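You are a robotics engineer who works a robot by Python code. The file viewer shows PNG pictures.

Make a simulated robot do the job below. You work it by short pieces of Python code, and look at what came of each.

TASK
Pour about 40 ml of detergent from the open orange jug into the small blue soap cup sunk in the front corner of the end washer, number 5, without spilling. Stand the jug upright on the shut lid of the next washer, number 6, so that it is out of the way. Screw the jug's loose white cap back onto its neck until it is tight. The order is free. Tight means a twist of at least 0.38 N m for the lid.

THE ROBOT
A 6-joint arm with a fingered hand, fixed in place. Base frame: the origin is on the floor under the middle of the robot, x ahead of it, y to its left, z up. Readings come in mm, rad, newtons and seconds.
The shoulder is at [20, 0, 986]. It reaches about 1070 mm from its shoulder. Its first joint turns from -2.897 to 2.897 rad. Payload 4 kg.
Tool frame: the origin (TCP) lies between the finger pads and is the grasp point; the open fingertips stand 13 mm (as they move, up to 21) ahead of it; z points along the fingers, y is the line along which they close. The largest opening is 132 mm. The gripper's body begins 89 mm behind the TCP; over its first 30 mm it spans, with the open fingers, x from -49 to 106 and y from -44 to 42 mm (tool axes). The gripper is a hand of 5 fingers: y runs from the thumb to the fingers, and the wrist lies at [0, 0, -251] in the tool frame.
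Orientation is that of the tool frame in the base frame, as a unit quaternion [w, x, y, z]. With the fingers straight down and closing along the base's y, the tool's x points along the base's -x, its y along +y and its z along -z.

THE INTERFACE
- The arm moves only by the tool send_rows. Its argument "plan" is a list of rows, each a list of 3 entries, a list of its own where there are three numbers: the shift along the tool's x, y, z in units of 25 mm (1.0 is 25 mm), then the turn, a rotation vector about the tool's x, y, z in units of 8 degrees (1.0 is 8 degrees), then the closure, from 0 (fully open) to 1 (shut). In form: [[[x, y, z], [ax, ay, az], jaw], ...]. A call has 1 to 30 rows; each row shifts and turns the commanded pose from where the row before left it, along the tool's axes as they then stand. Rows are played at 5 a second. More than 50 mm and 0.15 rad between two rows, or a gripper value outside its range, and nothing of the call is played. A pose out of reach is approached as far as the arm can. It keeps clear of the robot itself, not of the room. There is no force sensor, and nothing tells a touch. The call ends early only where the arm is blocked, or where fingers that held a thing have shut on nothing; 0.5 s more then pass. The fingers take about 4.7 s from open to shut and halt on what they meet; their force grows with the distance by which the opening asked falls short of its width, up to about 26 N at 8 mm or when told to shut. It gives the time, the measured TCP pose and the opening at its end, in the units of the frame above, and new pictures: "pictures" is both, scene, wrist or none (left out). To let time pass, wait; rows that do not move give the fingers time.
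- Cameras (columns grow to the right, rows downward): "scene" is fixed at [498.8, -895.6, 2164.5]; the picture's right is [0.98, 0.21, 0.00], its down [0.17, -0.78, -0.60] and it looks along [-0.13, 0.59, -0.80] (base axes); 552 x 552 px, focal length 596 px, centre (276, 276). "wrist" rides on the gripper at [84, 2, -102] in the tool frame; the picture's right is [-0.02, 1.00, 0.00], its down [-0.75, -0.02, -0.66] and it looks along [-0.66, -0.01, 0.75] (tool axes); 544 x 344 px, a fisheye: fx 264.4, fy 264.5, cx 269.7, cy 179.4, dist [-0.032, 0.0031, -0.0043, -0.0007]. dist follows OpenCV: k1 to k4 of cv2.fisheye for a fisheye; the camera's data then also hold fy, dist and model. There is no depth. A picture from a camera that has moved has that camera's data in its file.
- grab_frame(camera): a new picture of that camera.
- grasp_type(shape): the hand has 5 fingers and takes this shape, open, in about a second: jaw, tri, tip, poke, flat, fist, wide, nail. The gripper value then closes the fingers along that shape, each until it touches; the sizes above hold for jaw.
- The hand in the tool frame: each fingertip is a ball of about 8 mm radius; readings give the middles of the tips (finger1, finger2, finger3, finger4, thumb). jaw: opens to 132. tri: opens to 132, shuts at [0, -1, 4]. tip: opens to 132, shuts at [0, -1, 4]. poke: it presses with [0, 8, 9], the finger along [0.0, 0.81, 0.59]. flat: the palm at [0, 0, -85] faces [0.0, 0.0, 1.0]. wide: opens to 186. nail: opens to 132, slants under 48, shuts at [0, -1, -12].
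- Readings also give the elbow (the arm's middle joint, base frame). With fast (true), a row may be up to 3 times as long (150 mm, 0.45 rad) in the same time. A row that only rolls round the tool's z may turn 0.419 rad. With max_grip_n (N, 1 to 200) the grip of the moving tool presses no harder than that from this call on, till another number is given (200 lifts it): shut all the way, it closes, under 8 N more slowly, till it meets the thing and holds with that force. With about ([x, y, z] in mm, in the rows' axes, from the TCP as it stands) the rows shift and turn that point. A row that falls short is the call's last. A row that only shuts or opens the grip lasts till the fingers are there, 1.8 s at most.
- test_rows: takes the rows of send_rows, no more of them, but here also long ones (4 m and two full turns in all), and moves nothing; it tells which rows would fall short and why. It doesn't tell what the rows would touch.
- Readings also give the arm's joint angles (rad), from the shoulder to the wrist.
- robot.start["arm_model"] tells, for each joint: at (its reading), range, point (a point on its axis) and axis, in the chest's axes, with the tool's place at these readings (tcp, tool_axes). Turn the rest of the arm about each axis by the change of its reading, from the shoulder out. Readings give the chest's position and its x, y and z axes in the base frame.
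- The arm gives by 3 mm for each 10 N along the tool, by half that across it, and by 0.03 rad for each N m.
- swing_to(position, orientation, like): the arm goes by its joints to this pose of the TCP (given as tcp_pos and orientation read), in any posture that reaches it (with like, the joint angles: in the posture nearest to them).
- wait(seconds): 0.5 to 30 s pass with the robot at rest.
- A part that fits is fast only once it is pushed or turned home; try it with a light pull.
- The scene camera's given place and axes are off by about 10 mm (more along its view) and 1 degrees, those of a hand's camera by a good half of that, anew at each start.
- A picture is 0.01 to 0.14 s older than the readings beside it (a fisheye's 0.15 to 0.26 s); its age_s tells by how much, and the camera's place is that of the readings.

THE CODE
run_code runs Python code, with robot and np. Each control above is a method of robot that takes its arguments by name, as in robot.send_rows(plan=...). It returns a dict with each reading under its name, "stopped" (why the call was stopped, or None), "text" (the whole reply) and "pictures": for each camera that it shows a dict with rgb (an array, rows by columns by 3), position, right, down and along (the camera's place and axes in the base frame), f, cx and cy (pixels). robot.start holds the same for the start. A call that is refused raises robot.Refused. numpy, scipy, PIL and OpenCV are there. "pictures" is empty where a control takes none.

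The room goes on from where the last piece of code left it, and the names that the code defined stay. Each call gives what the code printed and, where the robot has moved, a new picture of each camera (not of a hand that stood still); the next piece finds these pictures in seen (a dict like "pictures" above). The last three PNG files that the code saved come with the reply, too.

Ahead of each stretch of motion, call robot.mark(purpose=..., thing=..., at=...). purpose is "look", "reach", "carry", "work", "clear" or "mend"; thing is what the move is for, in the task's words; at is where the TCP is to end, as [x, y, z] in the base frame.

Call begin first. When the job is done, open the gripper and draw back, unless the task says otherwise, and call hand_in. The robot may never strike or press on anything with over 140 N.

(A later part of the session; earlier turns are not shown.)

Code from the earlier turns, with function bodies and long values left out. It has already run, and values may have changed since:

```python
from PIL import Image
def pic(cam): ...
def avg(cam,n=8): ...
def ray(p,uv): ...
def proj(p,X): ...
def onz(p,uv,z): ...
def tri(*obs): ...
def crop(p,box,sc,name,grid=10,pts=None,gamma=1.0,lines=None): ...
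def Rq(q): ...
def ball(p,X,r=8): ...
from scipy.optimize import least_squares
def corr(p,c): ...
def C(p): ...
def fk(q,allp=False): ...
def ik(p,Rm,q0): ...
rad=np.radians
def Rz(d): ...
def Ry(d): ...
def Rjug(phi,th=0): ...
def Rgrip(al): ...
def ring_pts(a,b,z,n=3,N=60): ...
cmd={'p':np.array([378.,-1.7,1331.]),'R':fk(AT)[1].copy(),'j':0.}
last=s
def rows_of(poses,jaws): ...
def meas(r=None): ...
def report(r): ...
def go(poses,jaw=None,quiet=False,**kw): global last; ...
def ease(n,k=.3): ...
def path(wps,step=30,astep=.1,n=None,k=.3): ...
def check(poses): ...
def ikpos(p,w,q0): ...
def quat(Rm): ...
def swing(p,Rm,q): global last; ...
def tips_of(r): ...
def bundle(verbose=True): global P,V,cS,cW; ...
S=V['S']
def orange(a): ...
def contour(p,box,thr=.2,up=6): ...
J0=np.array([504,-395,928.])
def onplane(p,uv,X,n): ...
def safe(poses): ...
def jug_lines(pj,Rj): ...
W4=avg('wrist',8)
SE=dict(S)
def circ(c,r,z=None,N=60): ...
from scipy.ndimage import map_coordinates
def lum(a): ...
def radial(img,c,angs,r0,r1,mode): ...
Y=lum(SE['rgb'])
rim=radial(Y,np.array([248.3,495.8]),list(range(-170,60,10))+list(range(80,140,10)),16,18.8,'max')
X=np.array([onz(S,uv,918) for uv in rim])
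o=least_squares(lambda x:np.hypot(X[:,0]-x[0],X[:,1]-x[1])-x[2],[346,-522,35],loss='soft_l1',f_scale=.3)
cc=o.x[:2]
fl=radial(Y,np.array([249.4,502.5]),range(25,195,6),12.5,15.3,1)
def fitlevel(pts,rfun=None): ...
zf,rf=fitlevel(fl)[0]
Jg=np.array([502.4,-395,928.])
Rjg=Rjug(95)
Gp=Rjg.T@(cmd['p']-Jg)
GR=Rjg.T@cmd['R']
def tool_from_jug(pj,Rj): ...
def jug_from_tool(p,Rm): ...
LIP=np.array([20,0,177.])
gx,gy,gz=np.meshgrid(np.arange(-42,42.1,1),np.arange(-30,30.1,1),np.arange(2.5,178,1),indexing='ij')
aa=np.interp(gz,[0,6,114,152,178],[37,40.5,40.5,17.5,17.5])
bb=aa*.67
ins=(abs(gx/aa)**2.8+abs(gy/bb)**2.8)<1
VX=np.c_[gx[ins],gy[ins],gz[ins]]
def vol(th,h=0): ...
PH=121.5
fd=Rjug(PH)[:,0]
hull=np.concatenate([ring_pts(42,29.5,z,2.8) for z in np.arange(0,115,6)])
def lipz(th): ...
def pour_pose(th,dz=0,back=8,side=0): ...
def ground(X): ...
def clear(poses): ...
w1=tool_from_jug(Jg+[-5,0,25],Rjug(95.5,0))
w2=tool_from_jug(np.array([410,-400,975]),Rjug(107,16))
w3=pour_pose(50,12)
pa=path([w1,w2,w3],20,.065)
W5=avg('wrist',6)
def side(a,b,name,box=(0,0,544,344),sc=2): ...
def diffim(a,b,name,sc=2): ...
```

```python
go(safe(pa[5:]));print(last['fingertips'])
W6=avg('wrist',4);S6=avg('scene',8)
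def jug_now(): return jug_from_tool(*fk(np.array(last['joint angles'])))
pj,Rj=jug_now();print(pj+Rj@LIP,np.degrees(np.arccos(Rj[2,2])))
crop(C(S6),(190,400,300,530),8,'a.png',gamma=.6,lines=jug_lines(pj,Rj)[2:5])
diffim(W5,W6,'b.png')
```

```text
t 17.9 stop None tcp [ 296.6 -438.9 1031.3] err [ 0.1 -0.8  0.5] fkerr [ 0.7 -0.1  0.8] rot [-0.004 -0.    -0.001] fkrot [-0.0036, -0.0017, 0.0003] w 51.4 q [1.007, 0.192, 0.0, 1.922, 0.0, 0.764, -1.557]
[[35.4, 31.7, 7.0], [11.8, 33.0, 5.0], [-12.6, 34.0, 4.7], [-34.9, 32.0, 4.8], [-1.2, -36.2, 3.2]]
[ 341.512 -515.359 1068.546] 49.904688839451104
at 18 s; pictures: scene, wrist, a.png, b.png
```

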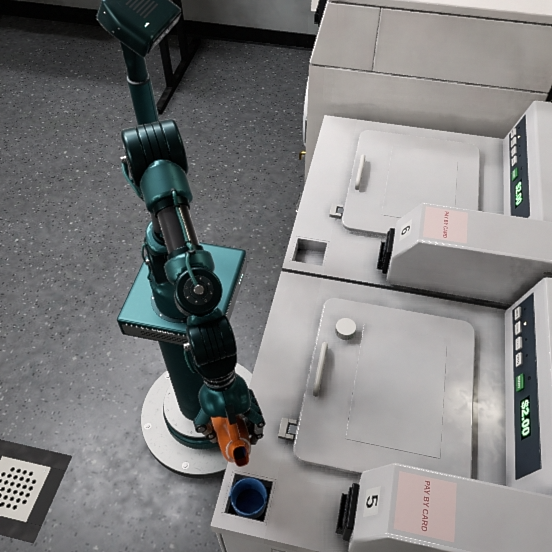

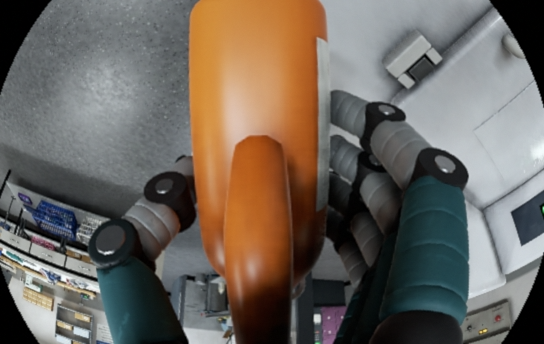

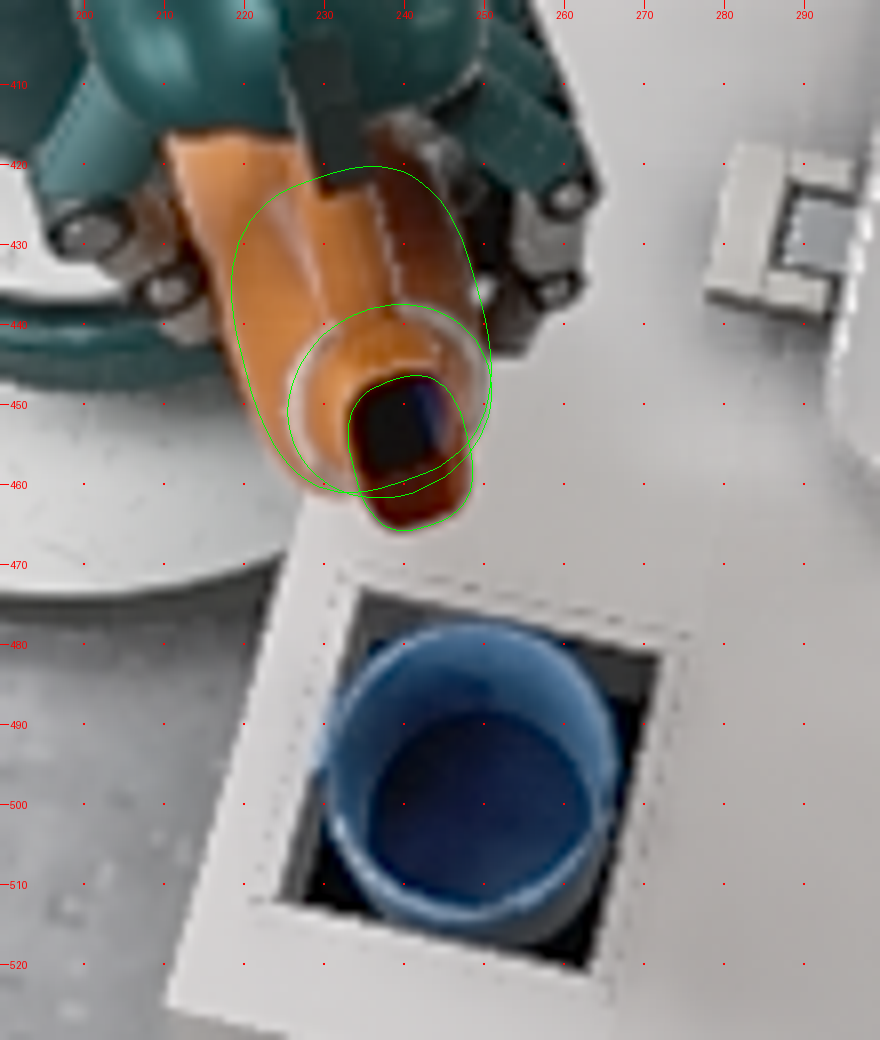

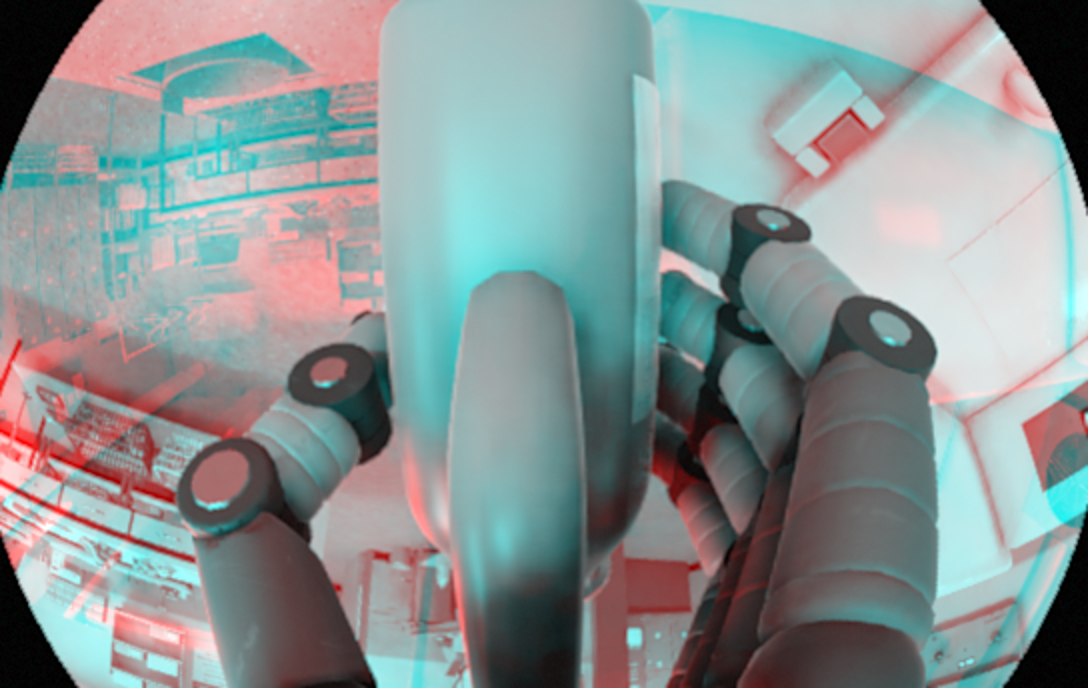

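```python
print(vol(50,-16),[(t,vol(t,-25*np.cos(rad(t)))) for t in (60,64,68,72,74,76)])
TH=50
def dzf(t): return np.interp(t,[50,65],[12,0])
def tilt_to(t,n,**kw):
    global TH
    ts=TH+(t-TH)*(ease(n) if n>2 else np.arange(1,n+1)/n)
    r=go([pour_pose(x,dzf(x)) for x in ts],**kw);TH=t;return r
def tilt_now(): return np.degrees(np.arccos(jug_now()[1][2,2]))
safe([pour_pose(x,dzf(x)) for x in np.linspace(52,90,20)])
robot.mark(purpose='work',thing='pour detergent from the orange jug into the blue soap cup',at=pour_pose(80)[0].round().tolist())
tilt_to(68,10)
S7=avg('scene',8);print(tilt_now())
crop(C(S7),(215,445,280,525),13,'a.png',gamma=.5)
```

```text
450.602 [(60, np.float64(409.255)), (64, np.float64(384.586)), (68, np.float64(351.318)), (72, np.float64(308.837)), (74, np.float64(286.682)), (76, np.float64(264.858))]
t 20.2 stop None tcp [ 291.1 -431.8 1006. ] err [-1.7  0.3  1.8] fkerr [-0.1  0.2  0.4] rot [-0.001 -0.001 -0.002] fkrot [-0.0007, 0.0002, -0.0008] w 51.8 q [1.009, 0.351, 0.0, 1.742, -0.003, 1.101, -1.557]
68.00926815253692
at 20 s; pictures: scene, wrist, a.png
```

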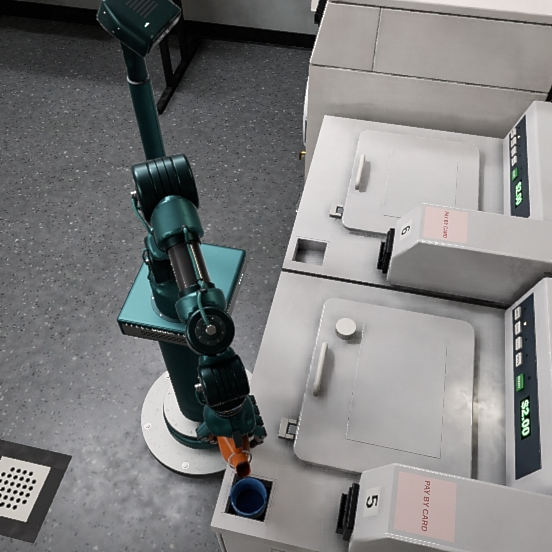

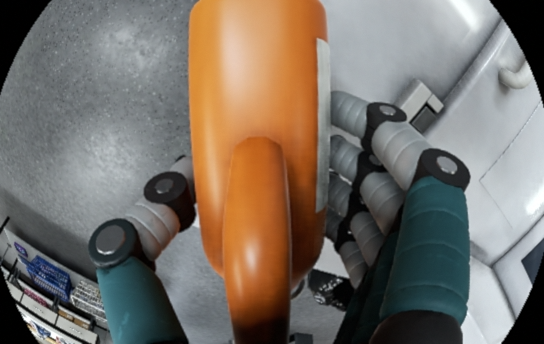

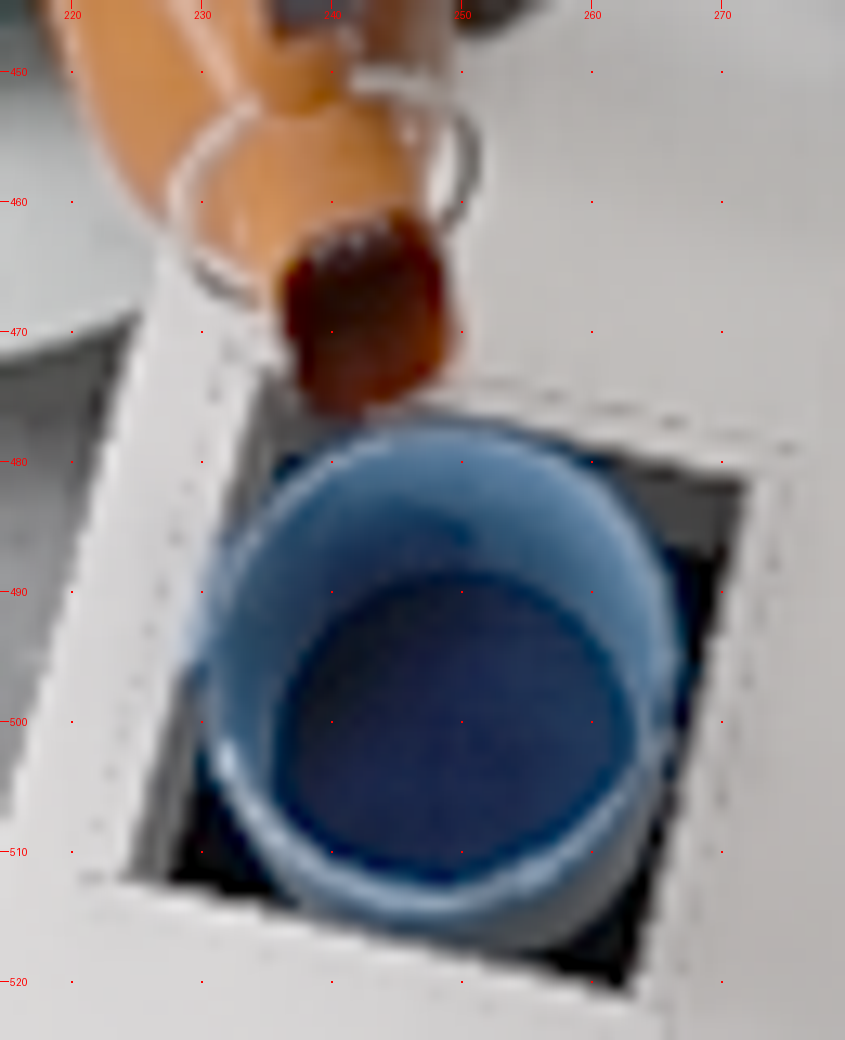

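```python
HIST=[]
def snap(n=8):
    p=avg('scene',n);t=robot.grab_frame(camera='scene');HIST.append((last['clock'],tilt_now(),p));print('tilt',round(tilt_now(),2),'clock',t.get('clock'));return p
def strip(ps,name,box=(226,456,272,520),sc=9,gamma=.5):
    im=np.concatenate([np.asarray(x['rgb'])[box[1]:box[3],box[0]:box[2]] for x in ps],1);im=(255*(im/255)**gamma).astype(np.uint8)
    Image.fromarray(im).resize((im.shape[1]*sc,im.shape[0]*sc),Image.BICUBIC).save(name)
tilt_to(72.5,5)
S8=snap()
strip([S7,S8],'a.png',sc=13)
```

```text
t 21.6 stop None tcp [ 292.4 -430.4 1000.5] err [-0.3  1.4  1.2] fkerr [-0.  -0.1  0.6] rot [-0.003 -0.001 -0.002] fkrot [-0.002, -0.0004, -0.0004] w 51.8 q [1.011, 0.396, 0.0, 1.689, -0.009, 1.187, -1.553]
tilt 72.48 clock None
at 22 s; pictures: scene, wrist, a.png
```

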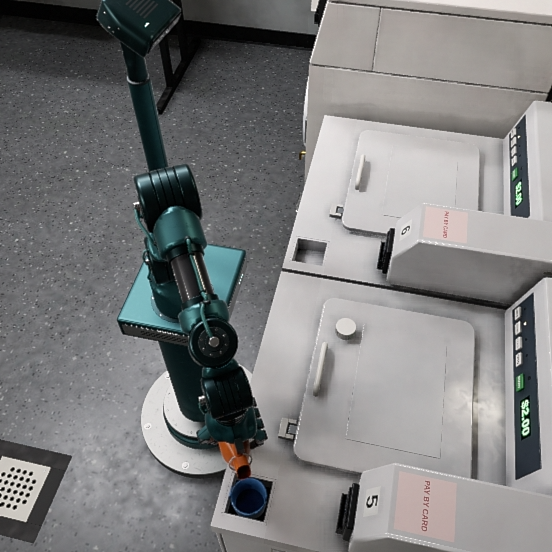

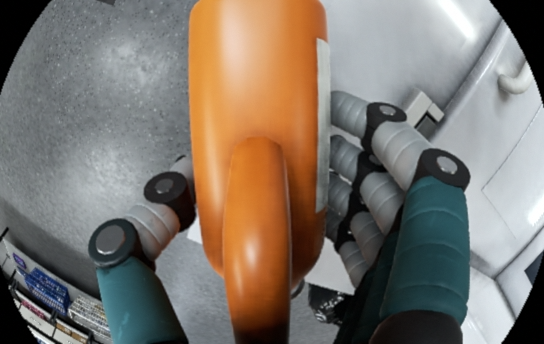

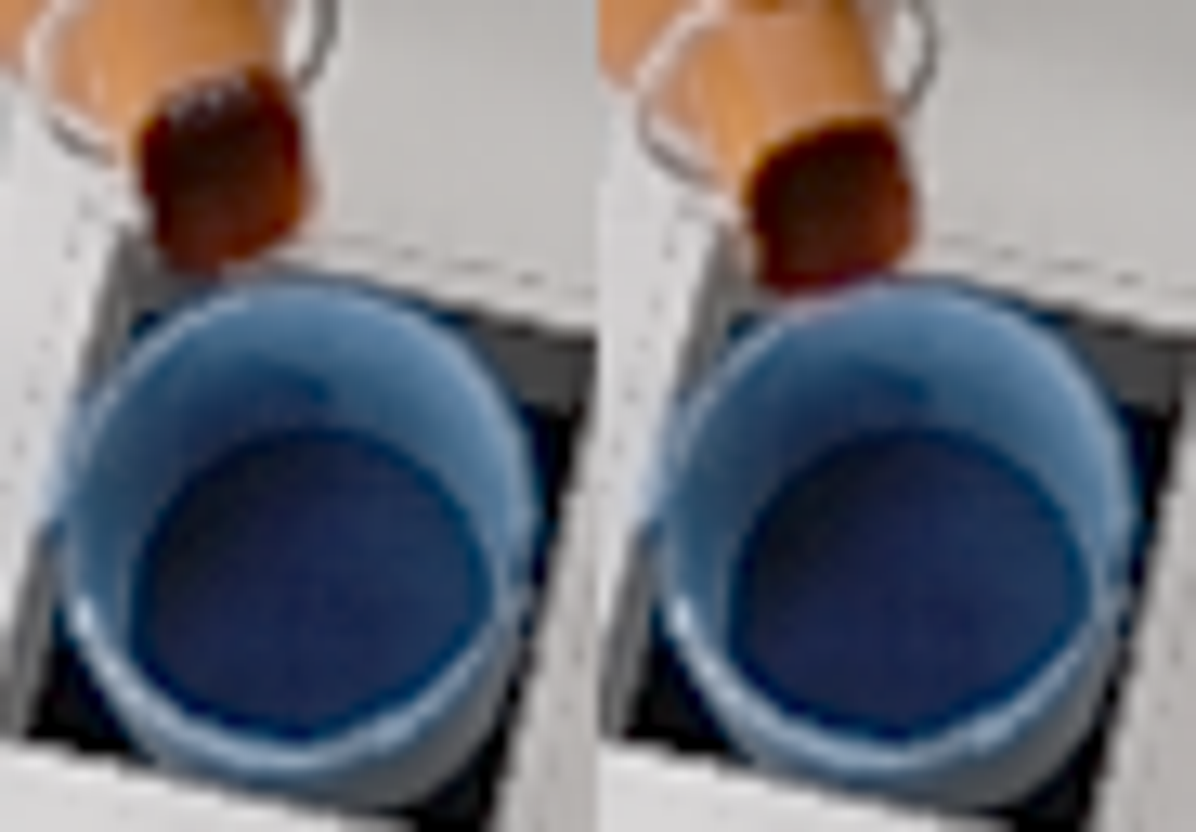

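```python
tilt_to(76.5,5)
S9=snap()
strip([S8,S9],'a.png',sc=13)
```

```text
t 22.9 stop None tcp [ 293.7 -432.9  995. ] err [ 0.9 -0.9  0.5] fkerr [-0.   0.1  0. ] rot [0.003 0.002 0.   ] fkrot [0.0035, 0.0028, -0.001] w 51.8 q [1.007, 0.44, 0.0, 1.641, 0.002, 1.264, -1.56]
tilt 76.66 clock None
at 23 s; pictures: scene, wrist, a.png
```

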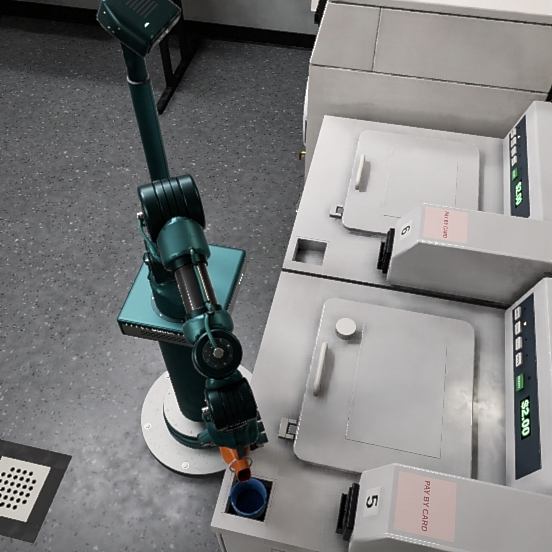

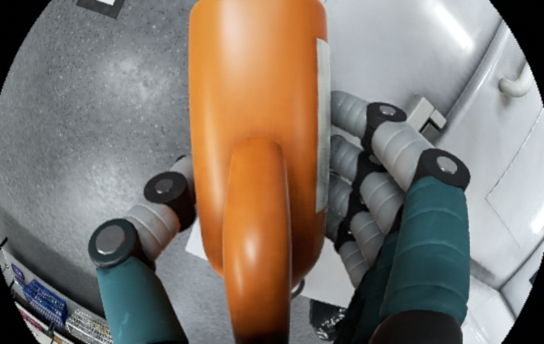

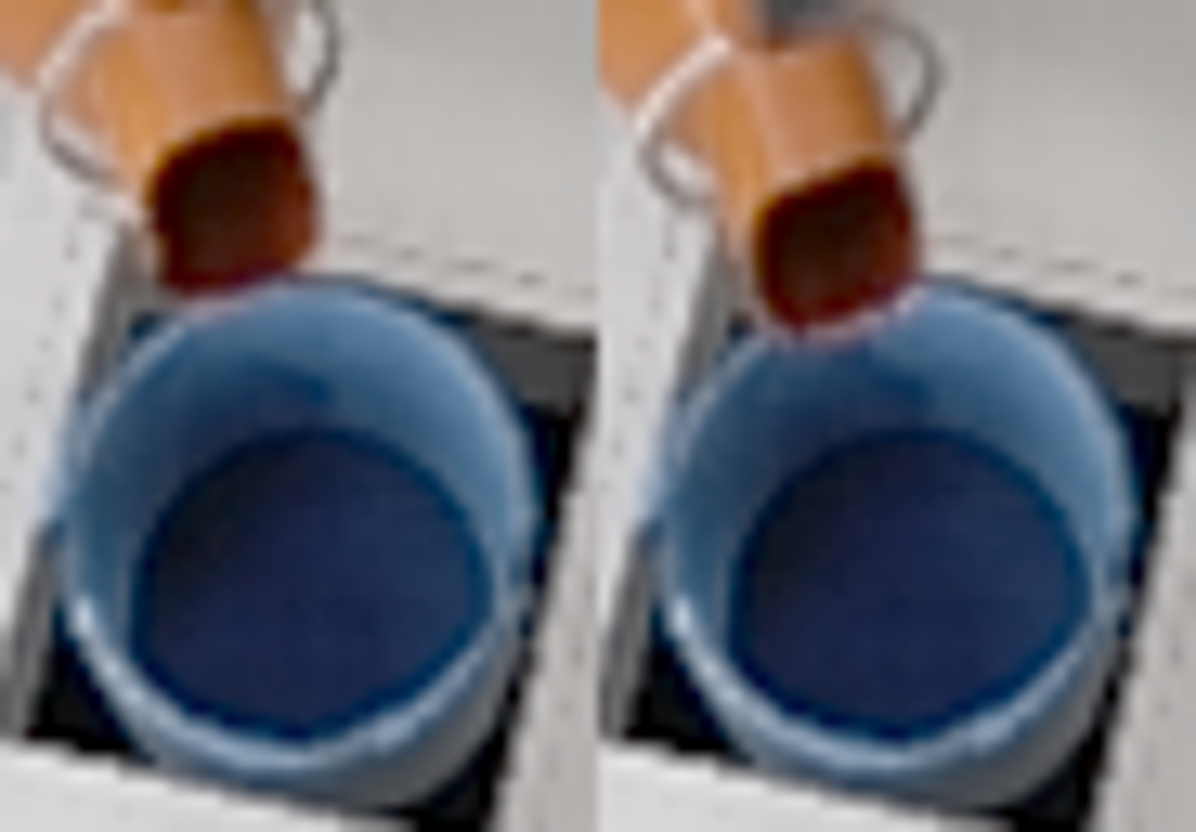

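```python
tilt_to(79,4)
S10=snap()
strip([S9,S10],'a.png',sc=13)
```

```text
t 24.1 stop None tcp [ 294.5 -432.9  991.8] err [ 1.5 -0.5  0.4] fkerr [ 0.4 -1.2  0.9] rot [-0.001 -0.    -0.   ] fkrot [0.0001, 0.0002, -0.0006] w 51.8 q [1.011, 0.468, 0.0, 1.607, -0.009, 1.311, -1.553]
tilt 79.01 clock None
at 24 s; pictures: scene, wrist, a.png
```

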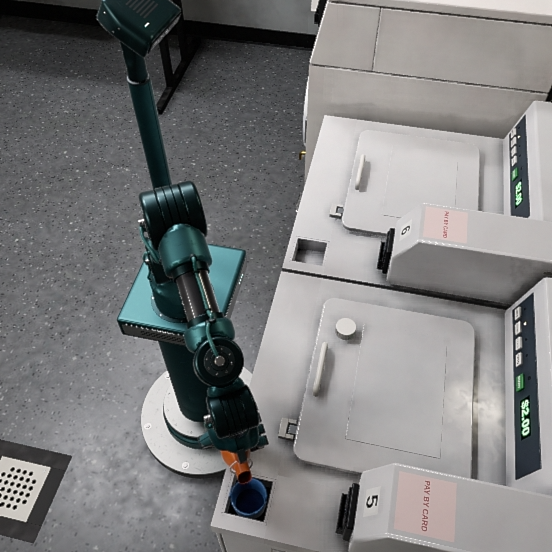

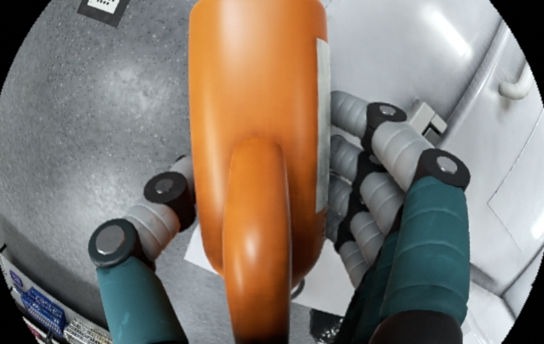

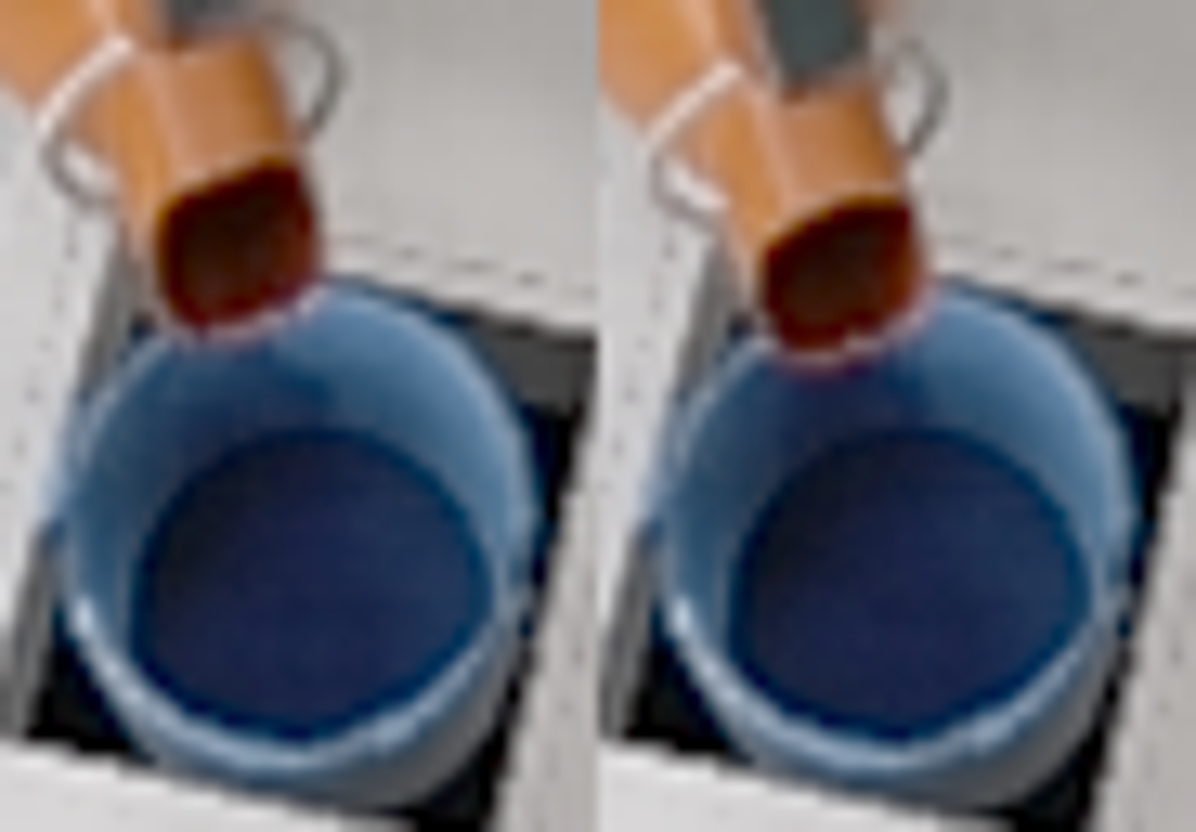

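```python
tilt_to(81,4)
S11=snap()
strip([S10,S11],'a.png',sc=13)
```

```text
t 25.0 stop None tcp [ 293.6 -432.9  989.7] err [ 0.4 -0.1  1. ] fkerr [-0.4 -0.   0.3] rot [ 0.001 -0.004 -0.002] fkrot [0.0007, -0.0017, -0.0006] w 51.8 q [1.011, 0.487, 0.0, 1.59, -0.009, 1.342, -1.553]
tilt 80.9 clock None
at 28 s; pictures: scene, wrist, a.png
```

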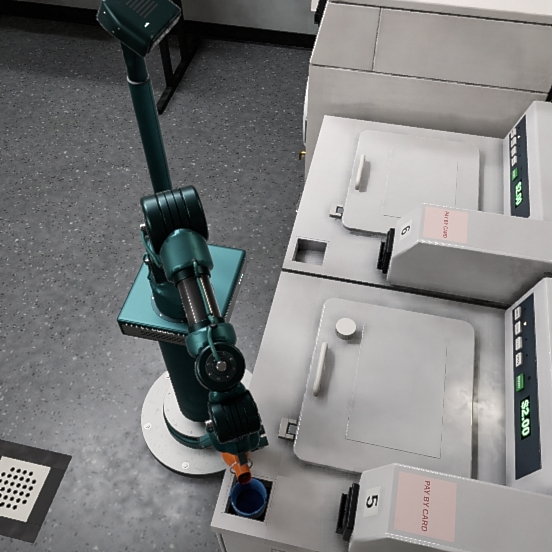

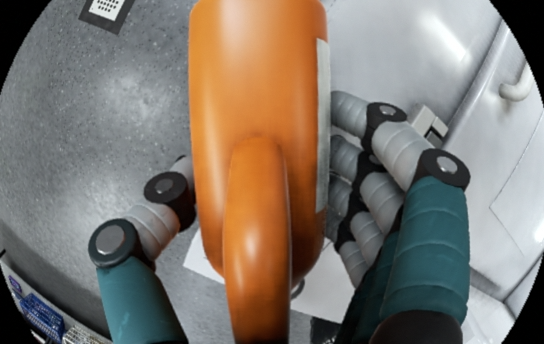

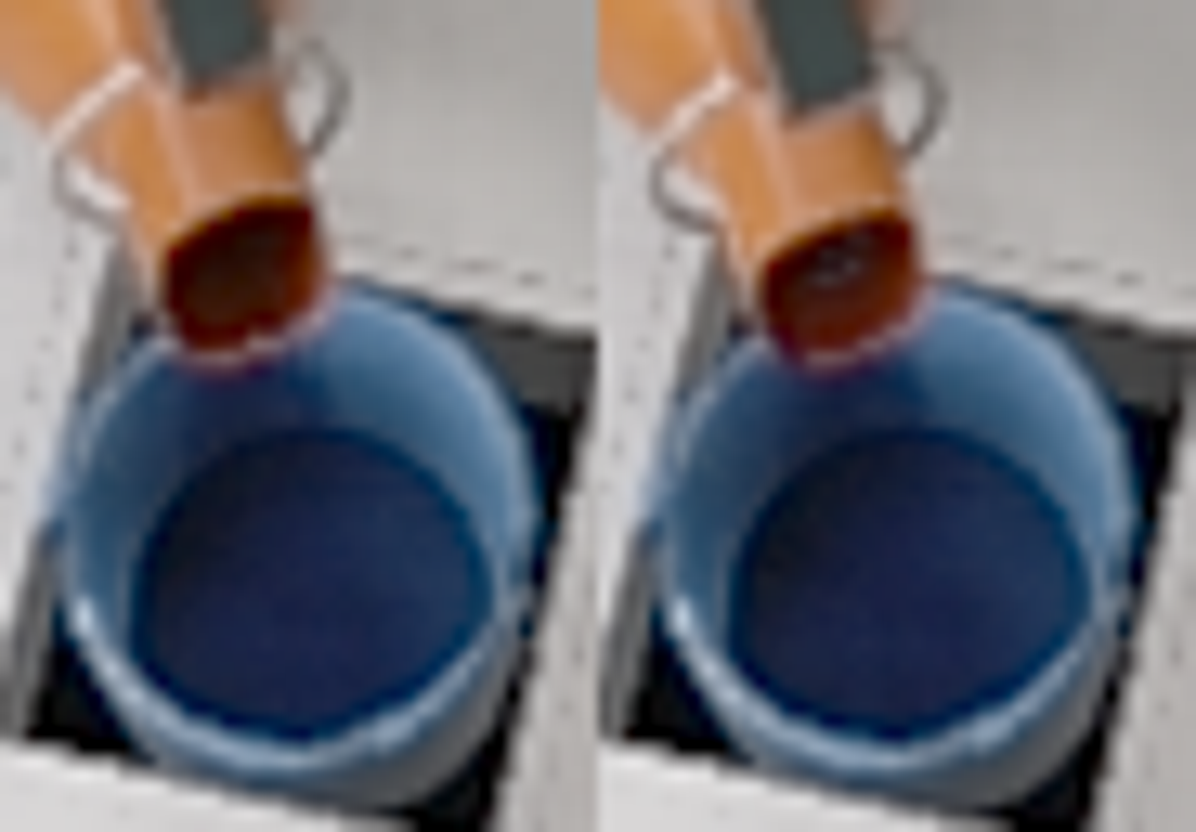

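```python
r=tilt_to(83,4,pictures='scene')
fr=[r['pictures']['scene']]+[pic('scene') for i in range(5)]
strip(fr[:3],'a.png',box=(226,466,272,520));strip(fr[3:],'b.png',box=(226,466,272,520))
print(robot.grab_frame(camera='scene')['text'])
```

```text
t 28.7 stop None tcp [ 293.7 -432.5  987.4] err [0.2 0.7 1.4] fkerr [0.9 0.2 1.4] rot [ 0.    -0.001 -0.001] fkrot [-0.0005, -0.0016, -0.0024] w 51.8 q [1.011, 0.51, 0.0, 1.562, -0.019, 1.382, -1.545]
taken
at 31 s; pictures: scene, wrist, a.png, b.png
```

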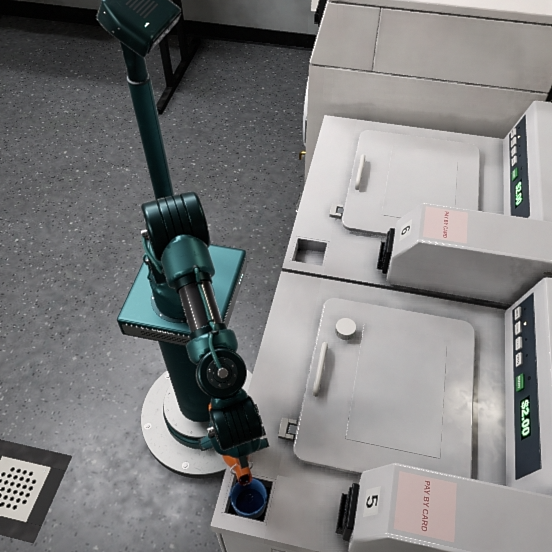

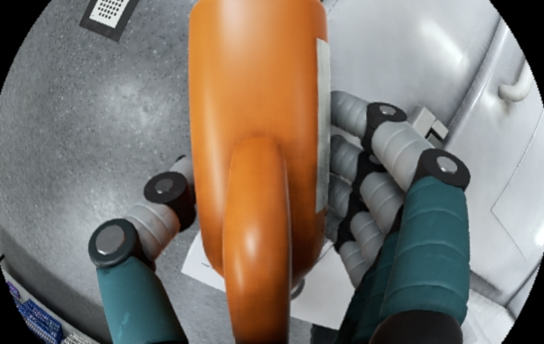

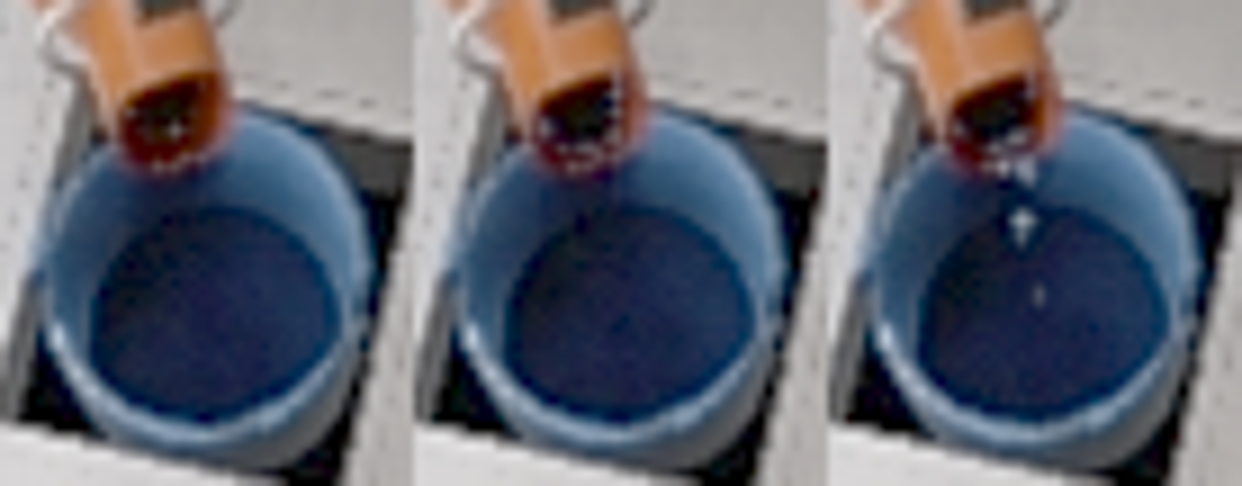

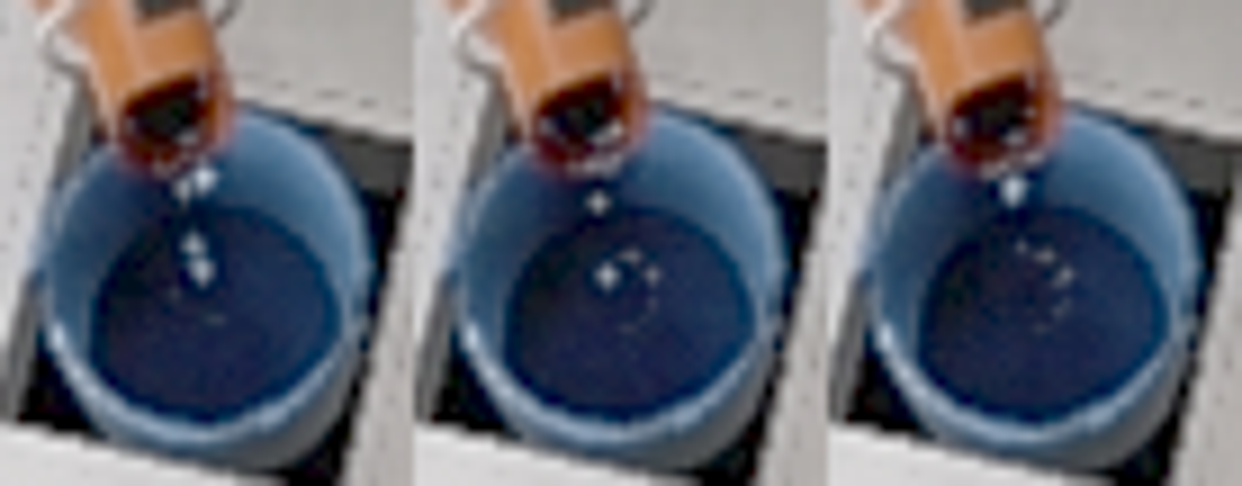

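```python
f0=seen['scene']
r=tilt_to(84.5,3,pictures='scene');print(tilt_now())
fr=[f0,r['pictures']['scene']]+[pic('scene') for i in range(7)]
B=(226,466,272,520)
strip(fr[:3],'a.png',box=B);strip(fr[3:6],'b.png',box=B);strip(fr[6:],'c.png',box=B)
```

```text
t 32.1 stop None tcp [ 294.4 -432.9  984. ] err [0.6 0.8 0. ] fkerr [ 0.2 -0.2  0.7] rot [ 0.002 -0.003  0.001] fkrot [0.0032, -0.0038, 0.0016] w 51.8 q [1.009, 0.527, 0.0, 1.546, -0.005, 1.405, -1.553]
84.27969298236887
at 36 s; pictures: scene, wrist, a.png, b.png, c.png
```

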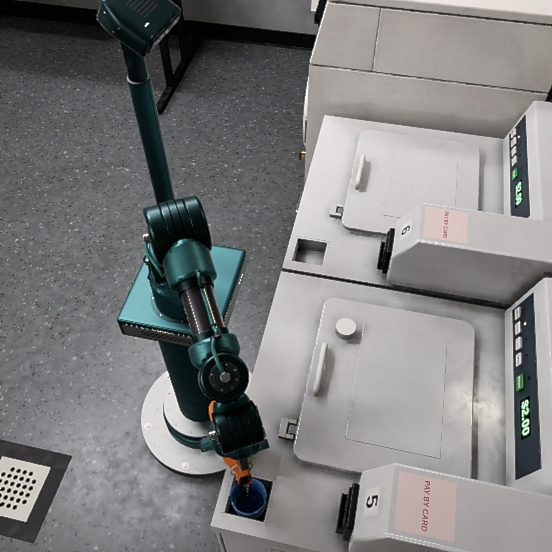

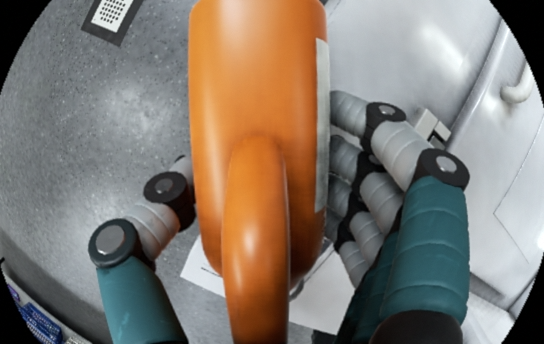

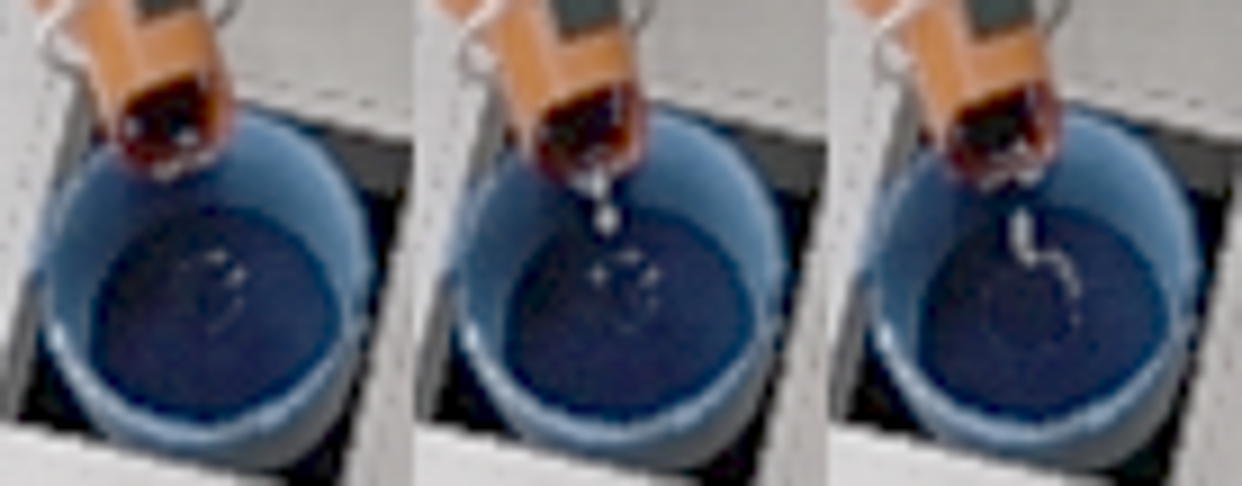

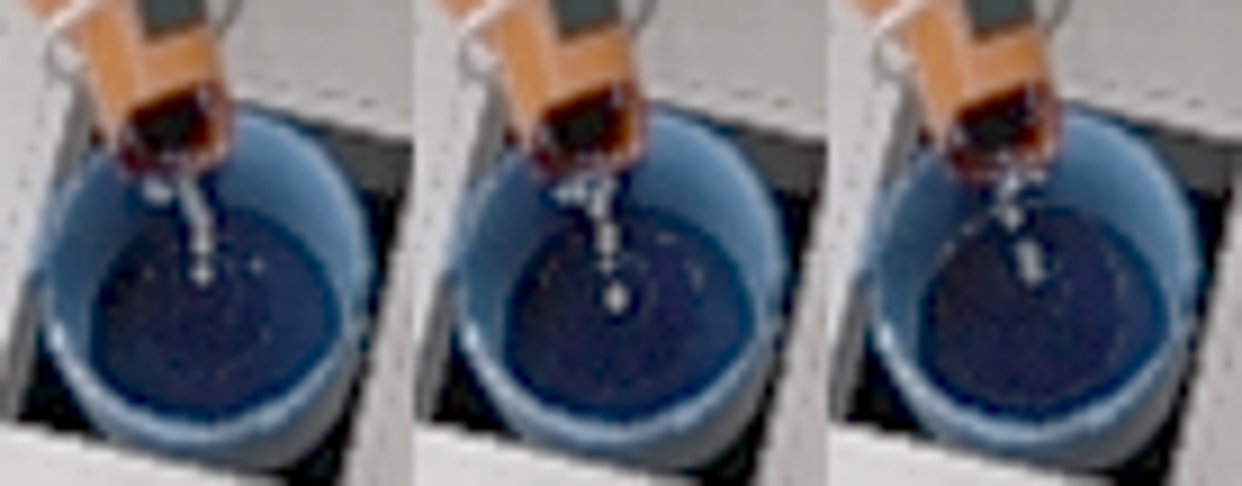

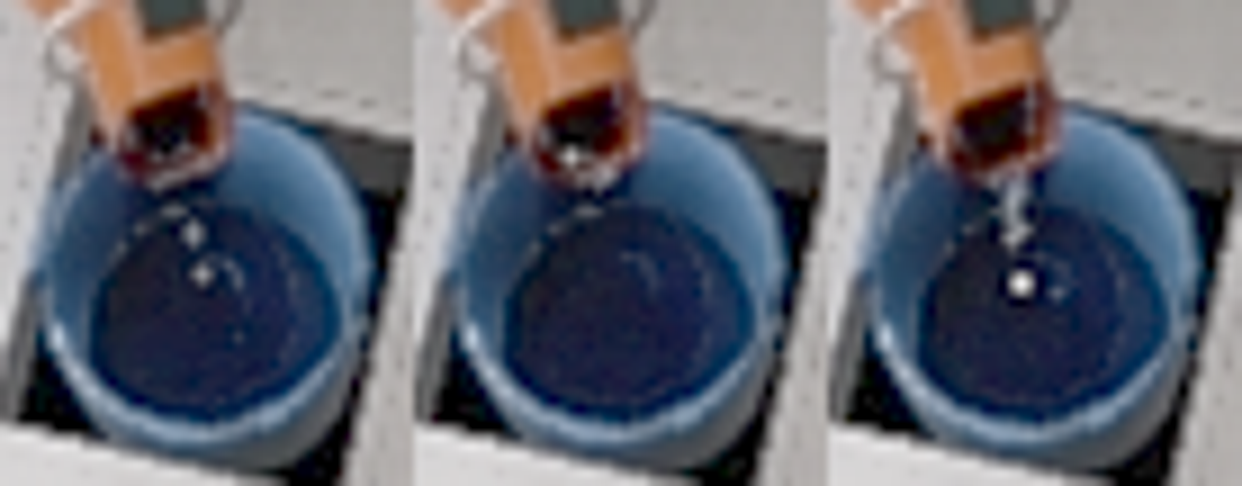

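```python
fr2=[seen['scene']]+[pic('scene') for i in range(8)]
def mean(ps):
    p=dict(ps[-1]);p['rgb']=np.mean([np.asarray(q['rgb'],float) for q in ps],0);return p
strip(fr2[::4],'a.png',box=B)
strip([S11,mean(fr2[:4]),mean(fr2[4:])],'b.png',box=B)
def dstrip(ps,ref,name,box=B,sc=9,g=6):
    im=np.concatenate([(np.asarray(x['rgb'],float)-ref['rgb'])[box[1]:box[3],box[0]:box[2]] for x in ps],1);im=np.clip(128+g*im,0,255).astype(np.uint8)
    Image.fromarray(im).resize((im.shape[1]*sc,im.shape[0]*sc),Image.BICUBIC).save(name)
dstrip([mean(fr[6:]),mean(fr2[:4]),mean(fr2[4:])],S11,'c.png')
```

```text
at 37 s; pictures: a.png, b.png, c.png
```

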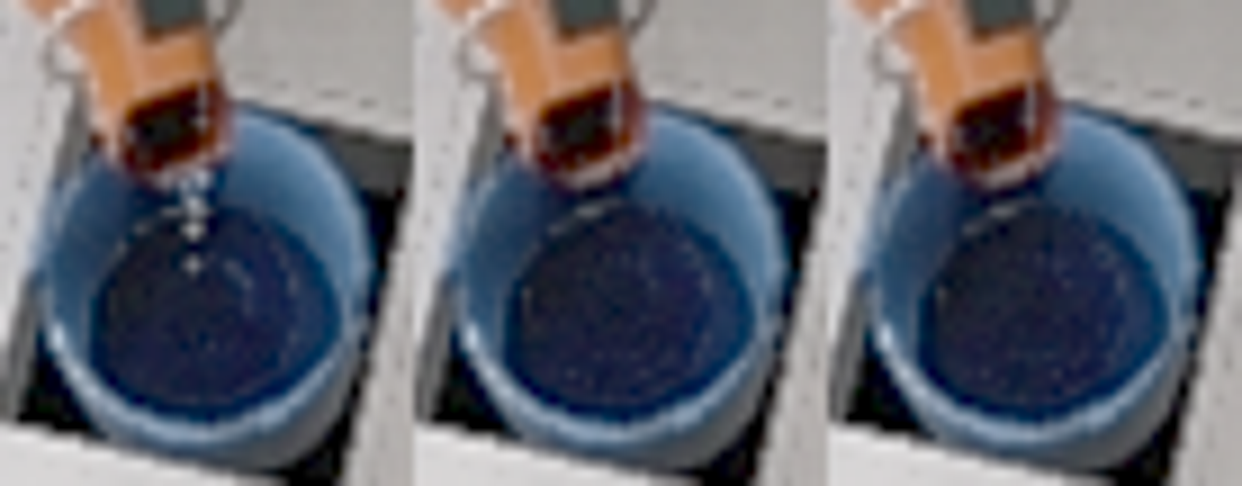

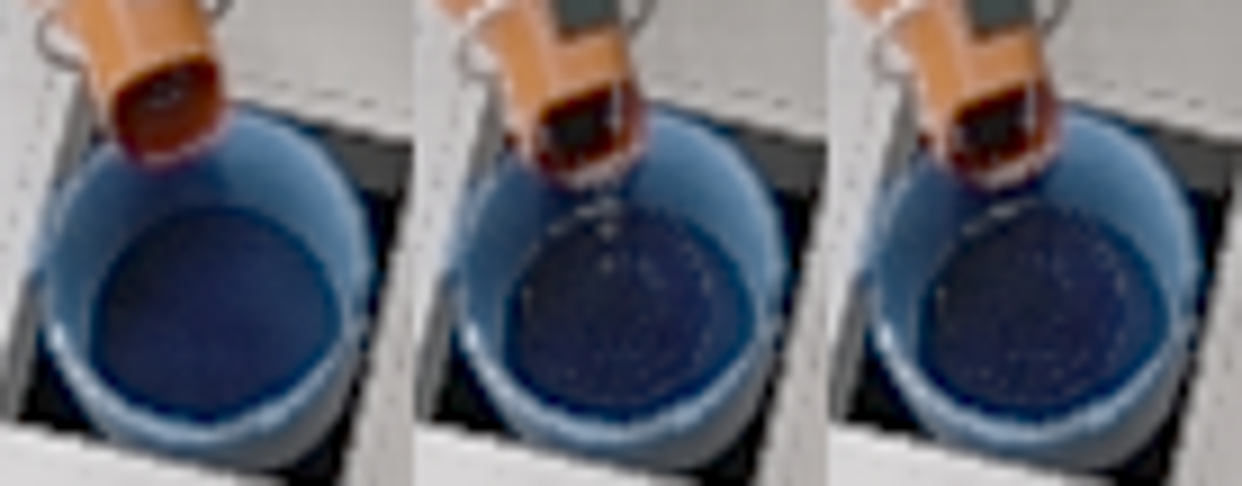

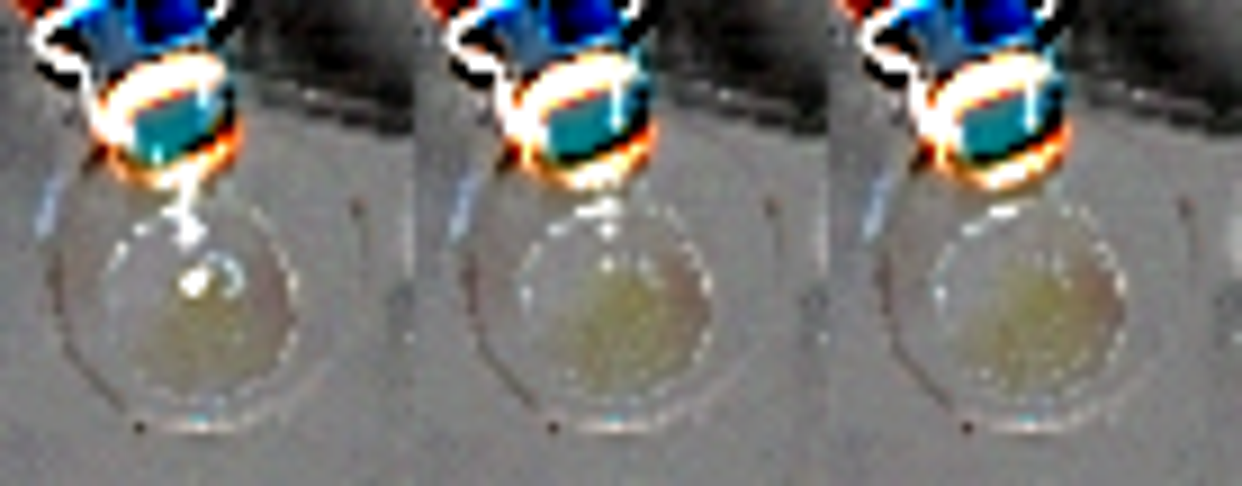

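```python
S12=avg('scene',12)
r=robot.wait(seconds=2);last=r;report(r);print(tilt_now())
fr3=[pic('scene') for i in range(10)]
S13=mean(fr3[2:])
strip([S12,fr3[0],S13],'a.png',box=B)
dstrip([S12,fr3[0],S13],S11,'b.png')
```

```text
t 39.0 stop None tcp [ 294.4 -432.7  984.1] err [0.6 1.  0.1] fkerr [ 0.2 -0.2  0.7] rot [ 0.002 -0.003  0.001] fkrot [0.0032, -0.0038, 0.0016] w 51.8 q [1.009, 0.527, 0.0, 1.546, -0.005, 1.405, -1.553]
84.27969298236887
at 39 s; pictures: scene, wrist, a.png, b.png
```

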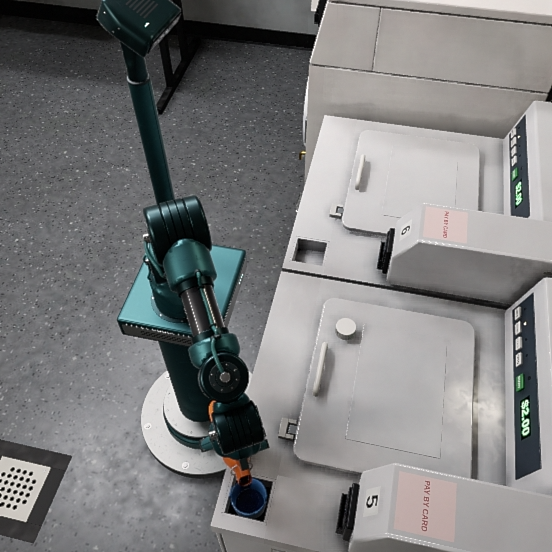

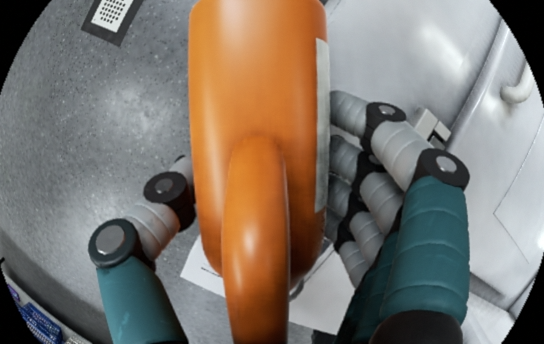

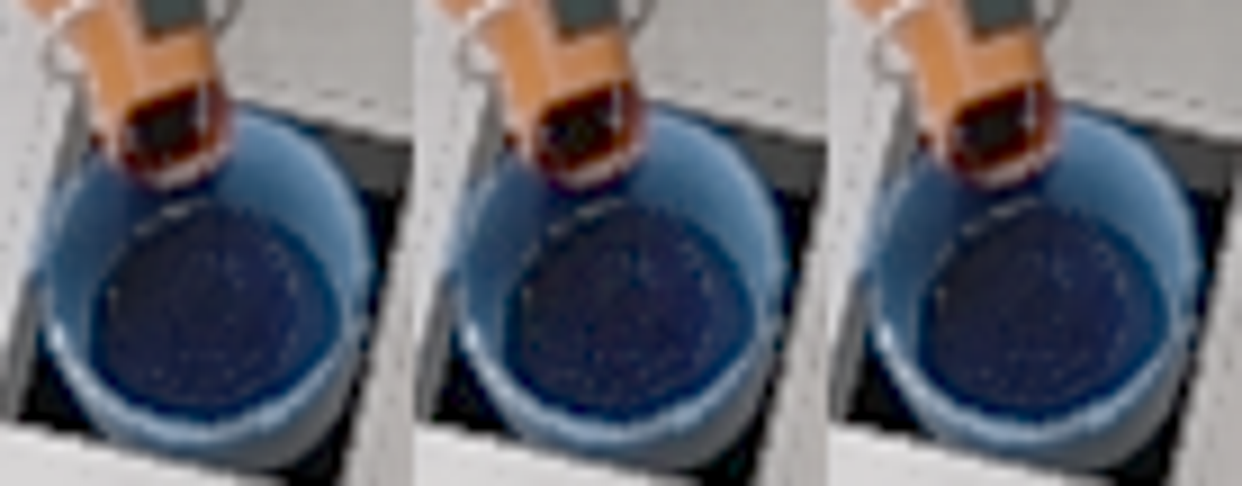

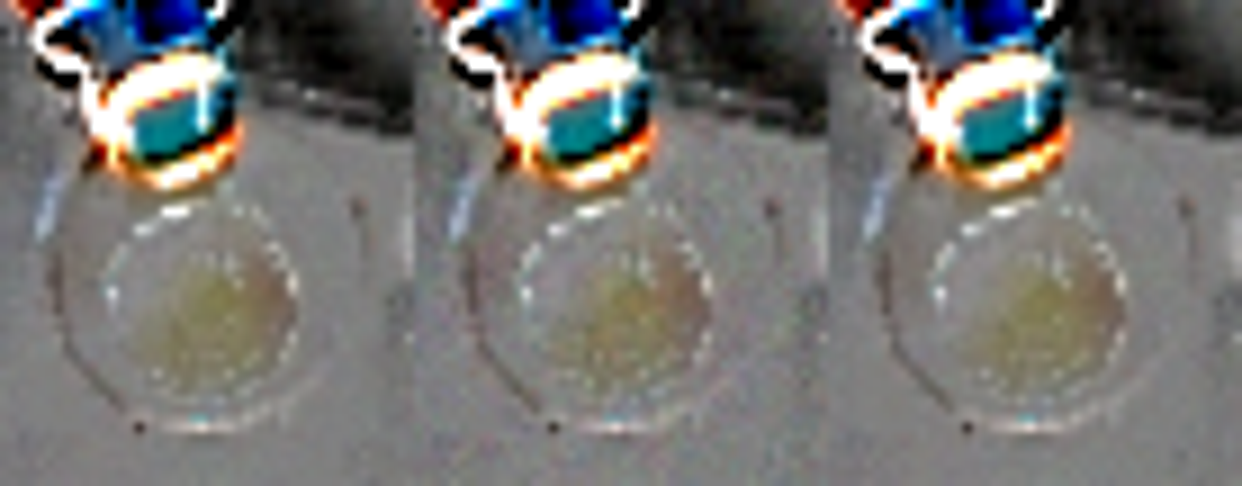

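```python
r=tilt_to(85.8,3,pictures='scene');print(tilt_now())
fr4=[r['pictures']['scene']]+[pic('scene') for i in range(17)]
def sheet(ps,name,ref=None,box=(230,474,268,516),sc=6,nc=6,g=5):
    ims=[]
    for x in ps:
        a=np.asarray(x['rgb'],float)
        a=255*(a/255)**.5 if ref is None else np.clip(128+g*(a-ref['rgb']),0,255)
        ims.append(a[box[1]:box[3],box[0]:box[2]])
    while len(ims)%nc: ims.append(ims[-1]*0)
    im=np.concatenate([np.concatenate(ims[i:i+nc],1) for i in range(0,len(ims),nc)],0).astype(np.uint8)
    Image.fromarray(im).resize((im.shape[1]*sc,im.shape[0]*sc),Image.BICUBIC).save(name)
sheet(fr4,'a.png');sheet(fr4,'b.png',S11)
```

```text
t 39.9 stop None tcp [ 294.9 -435.8  981.7] err [ 0.9 -1.7 -0.4] fkerr [-0.4 -1.4  0.8] rot [ 0.003 -0.    -0.001] fkrot [0.0029, -0.0015, 0.0015] w 51.8 q [1.011, 0.545, 0.0, 1.525, -0.005, 1.433, -1.555]
85.71225276439392
at 43 s; pictures: scene, wrist, a.png, b.png
```

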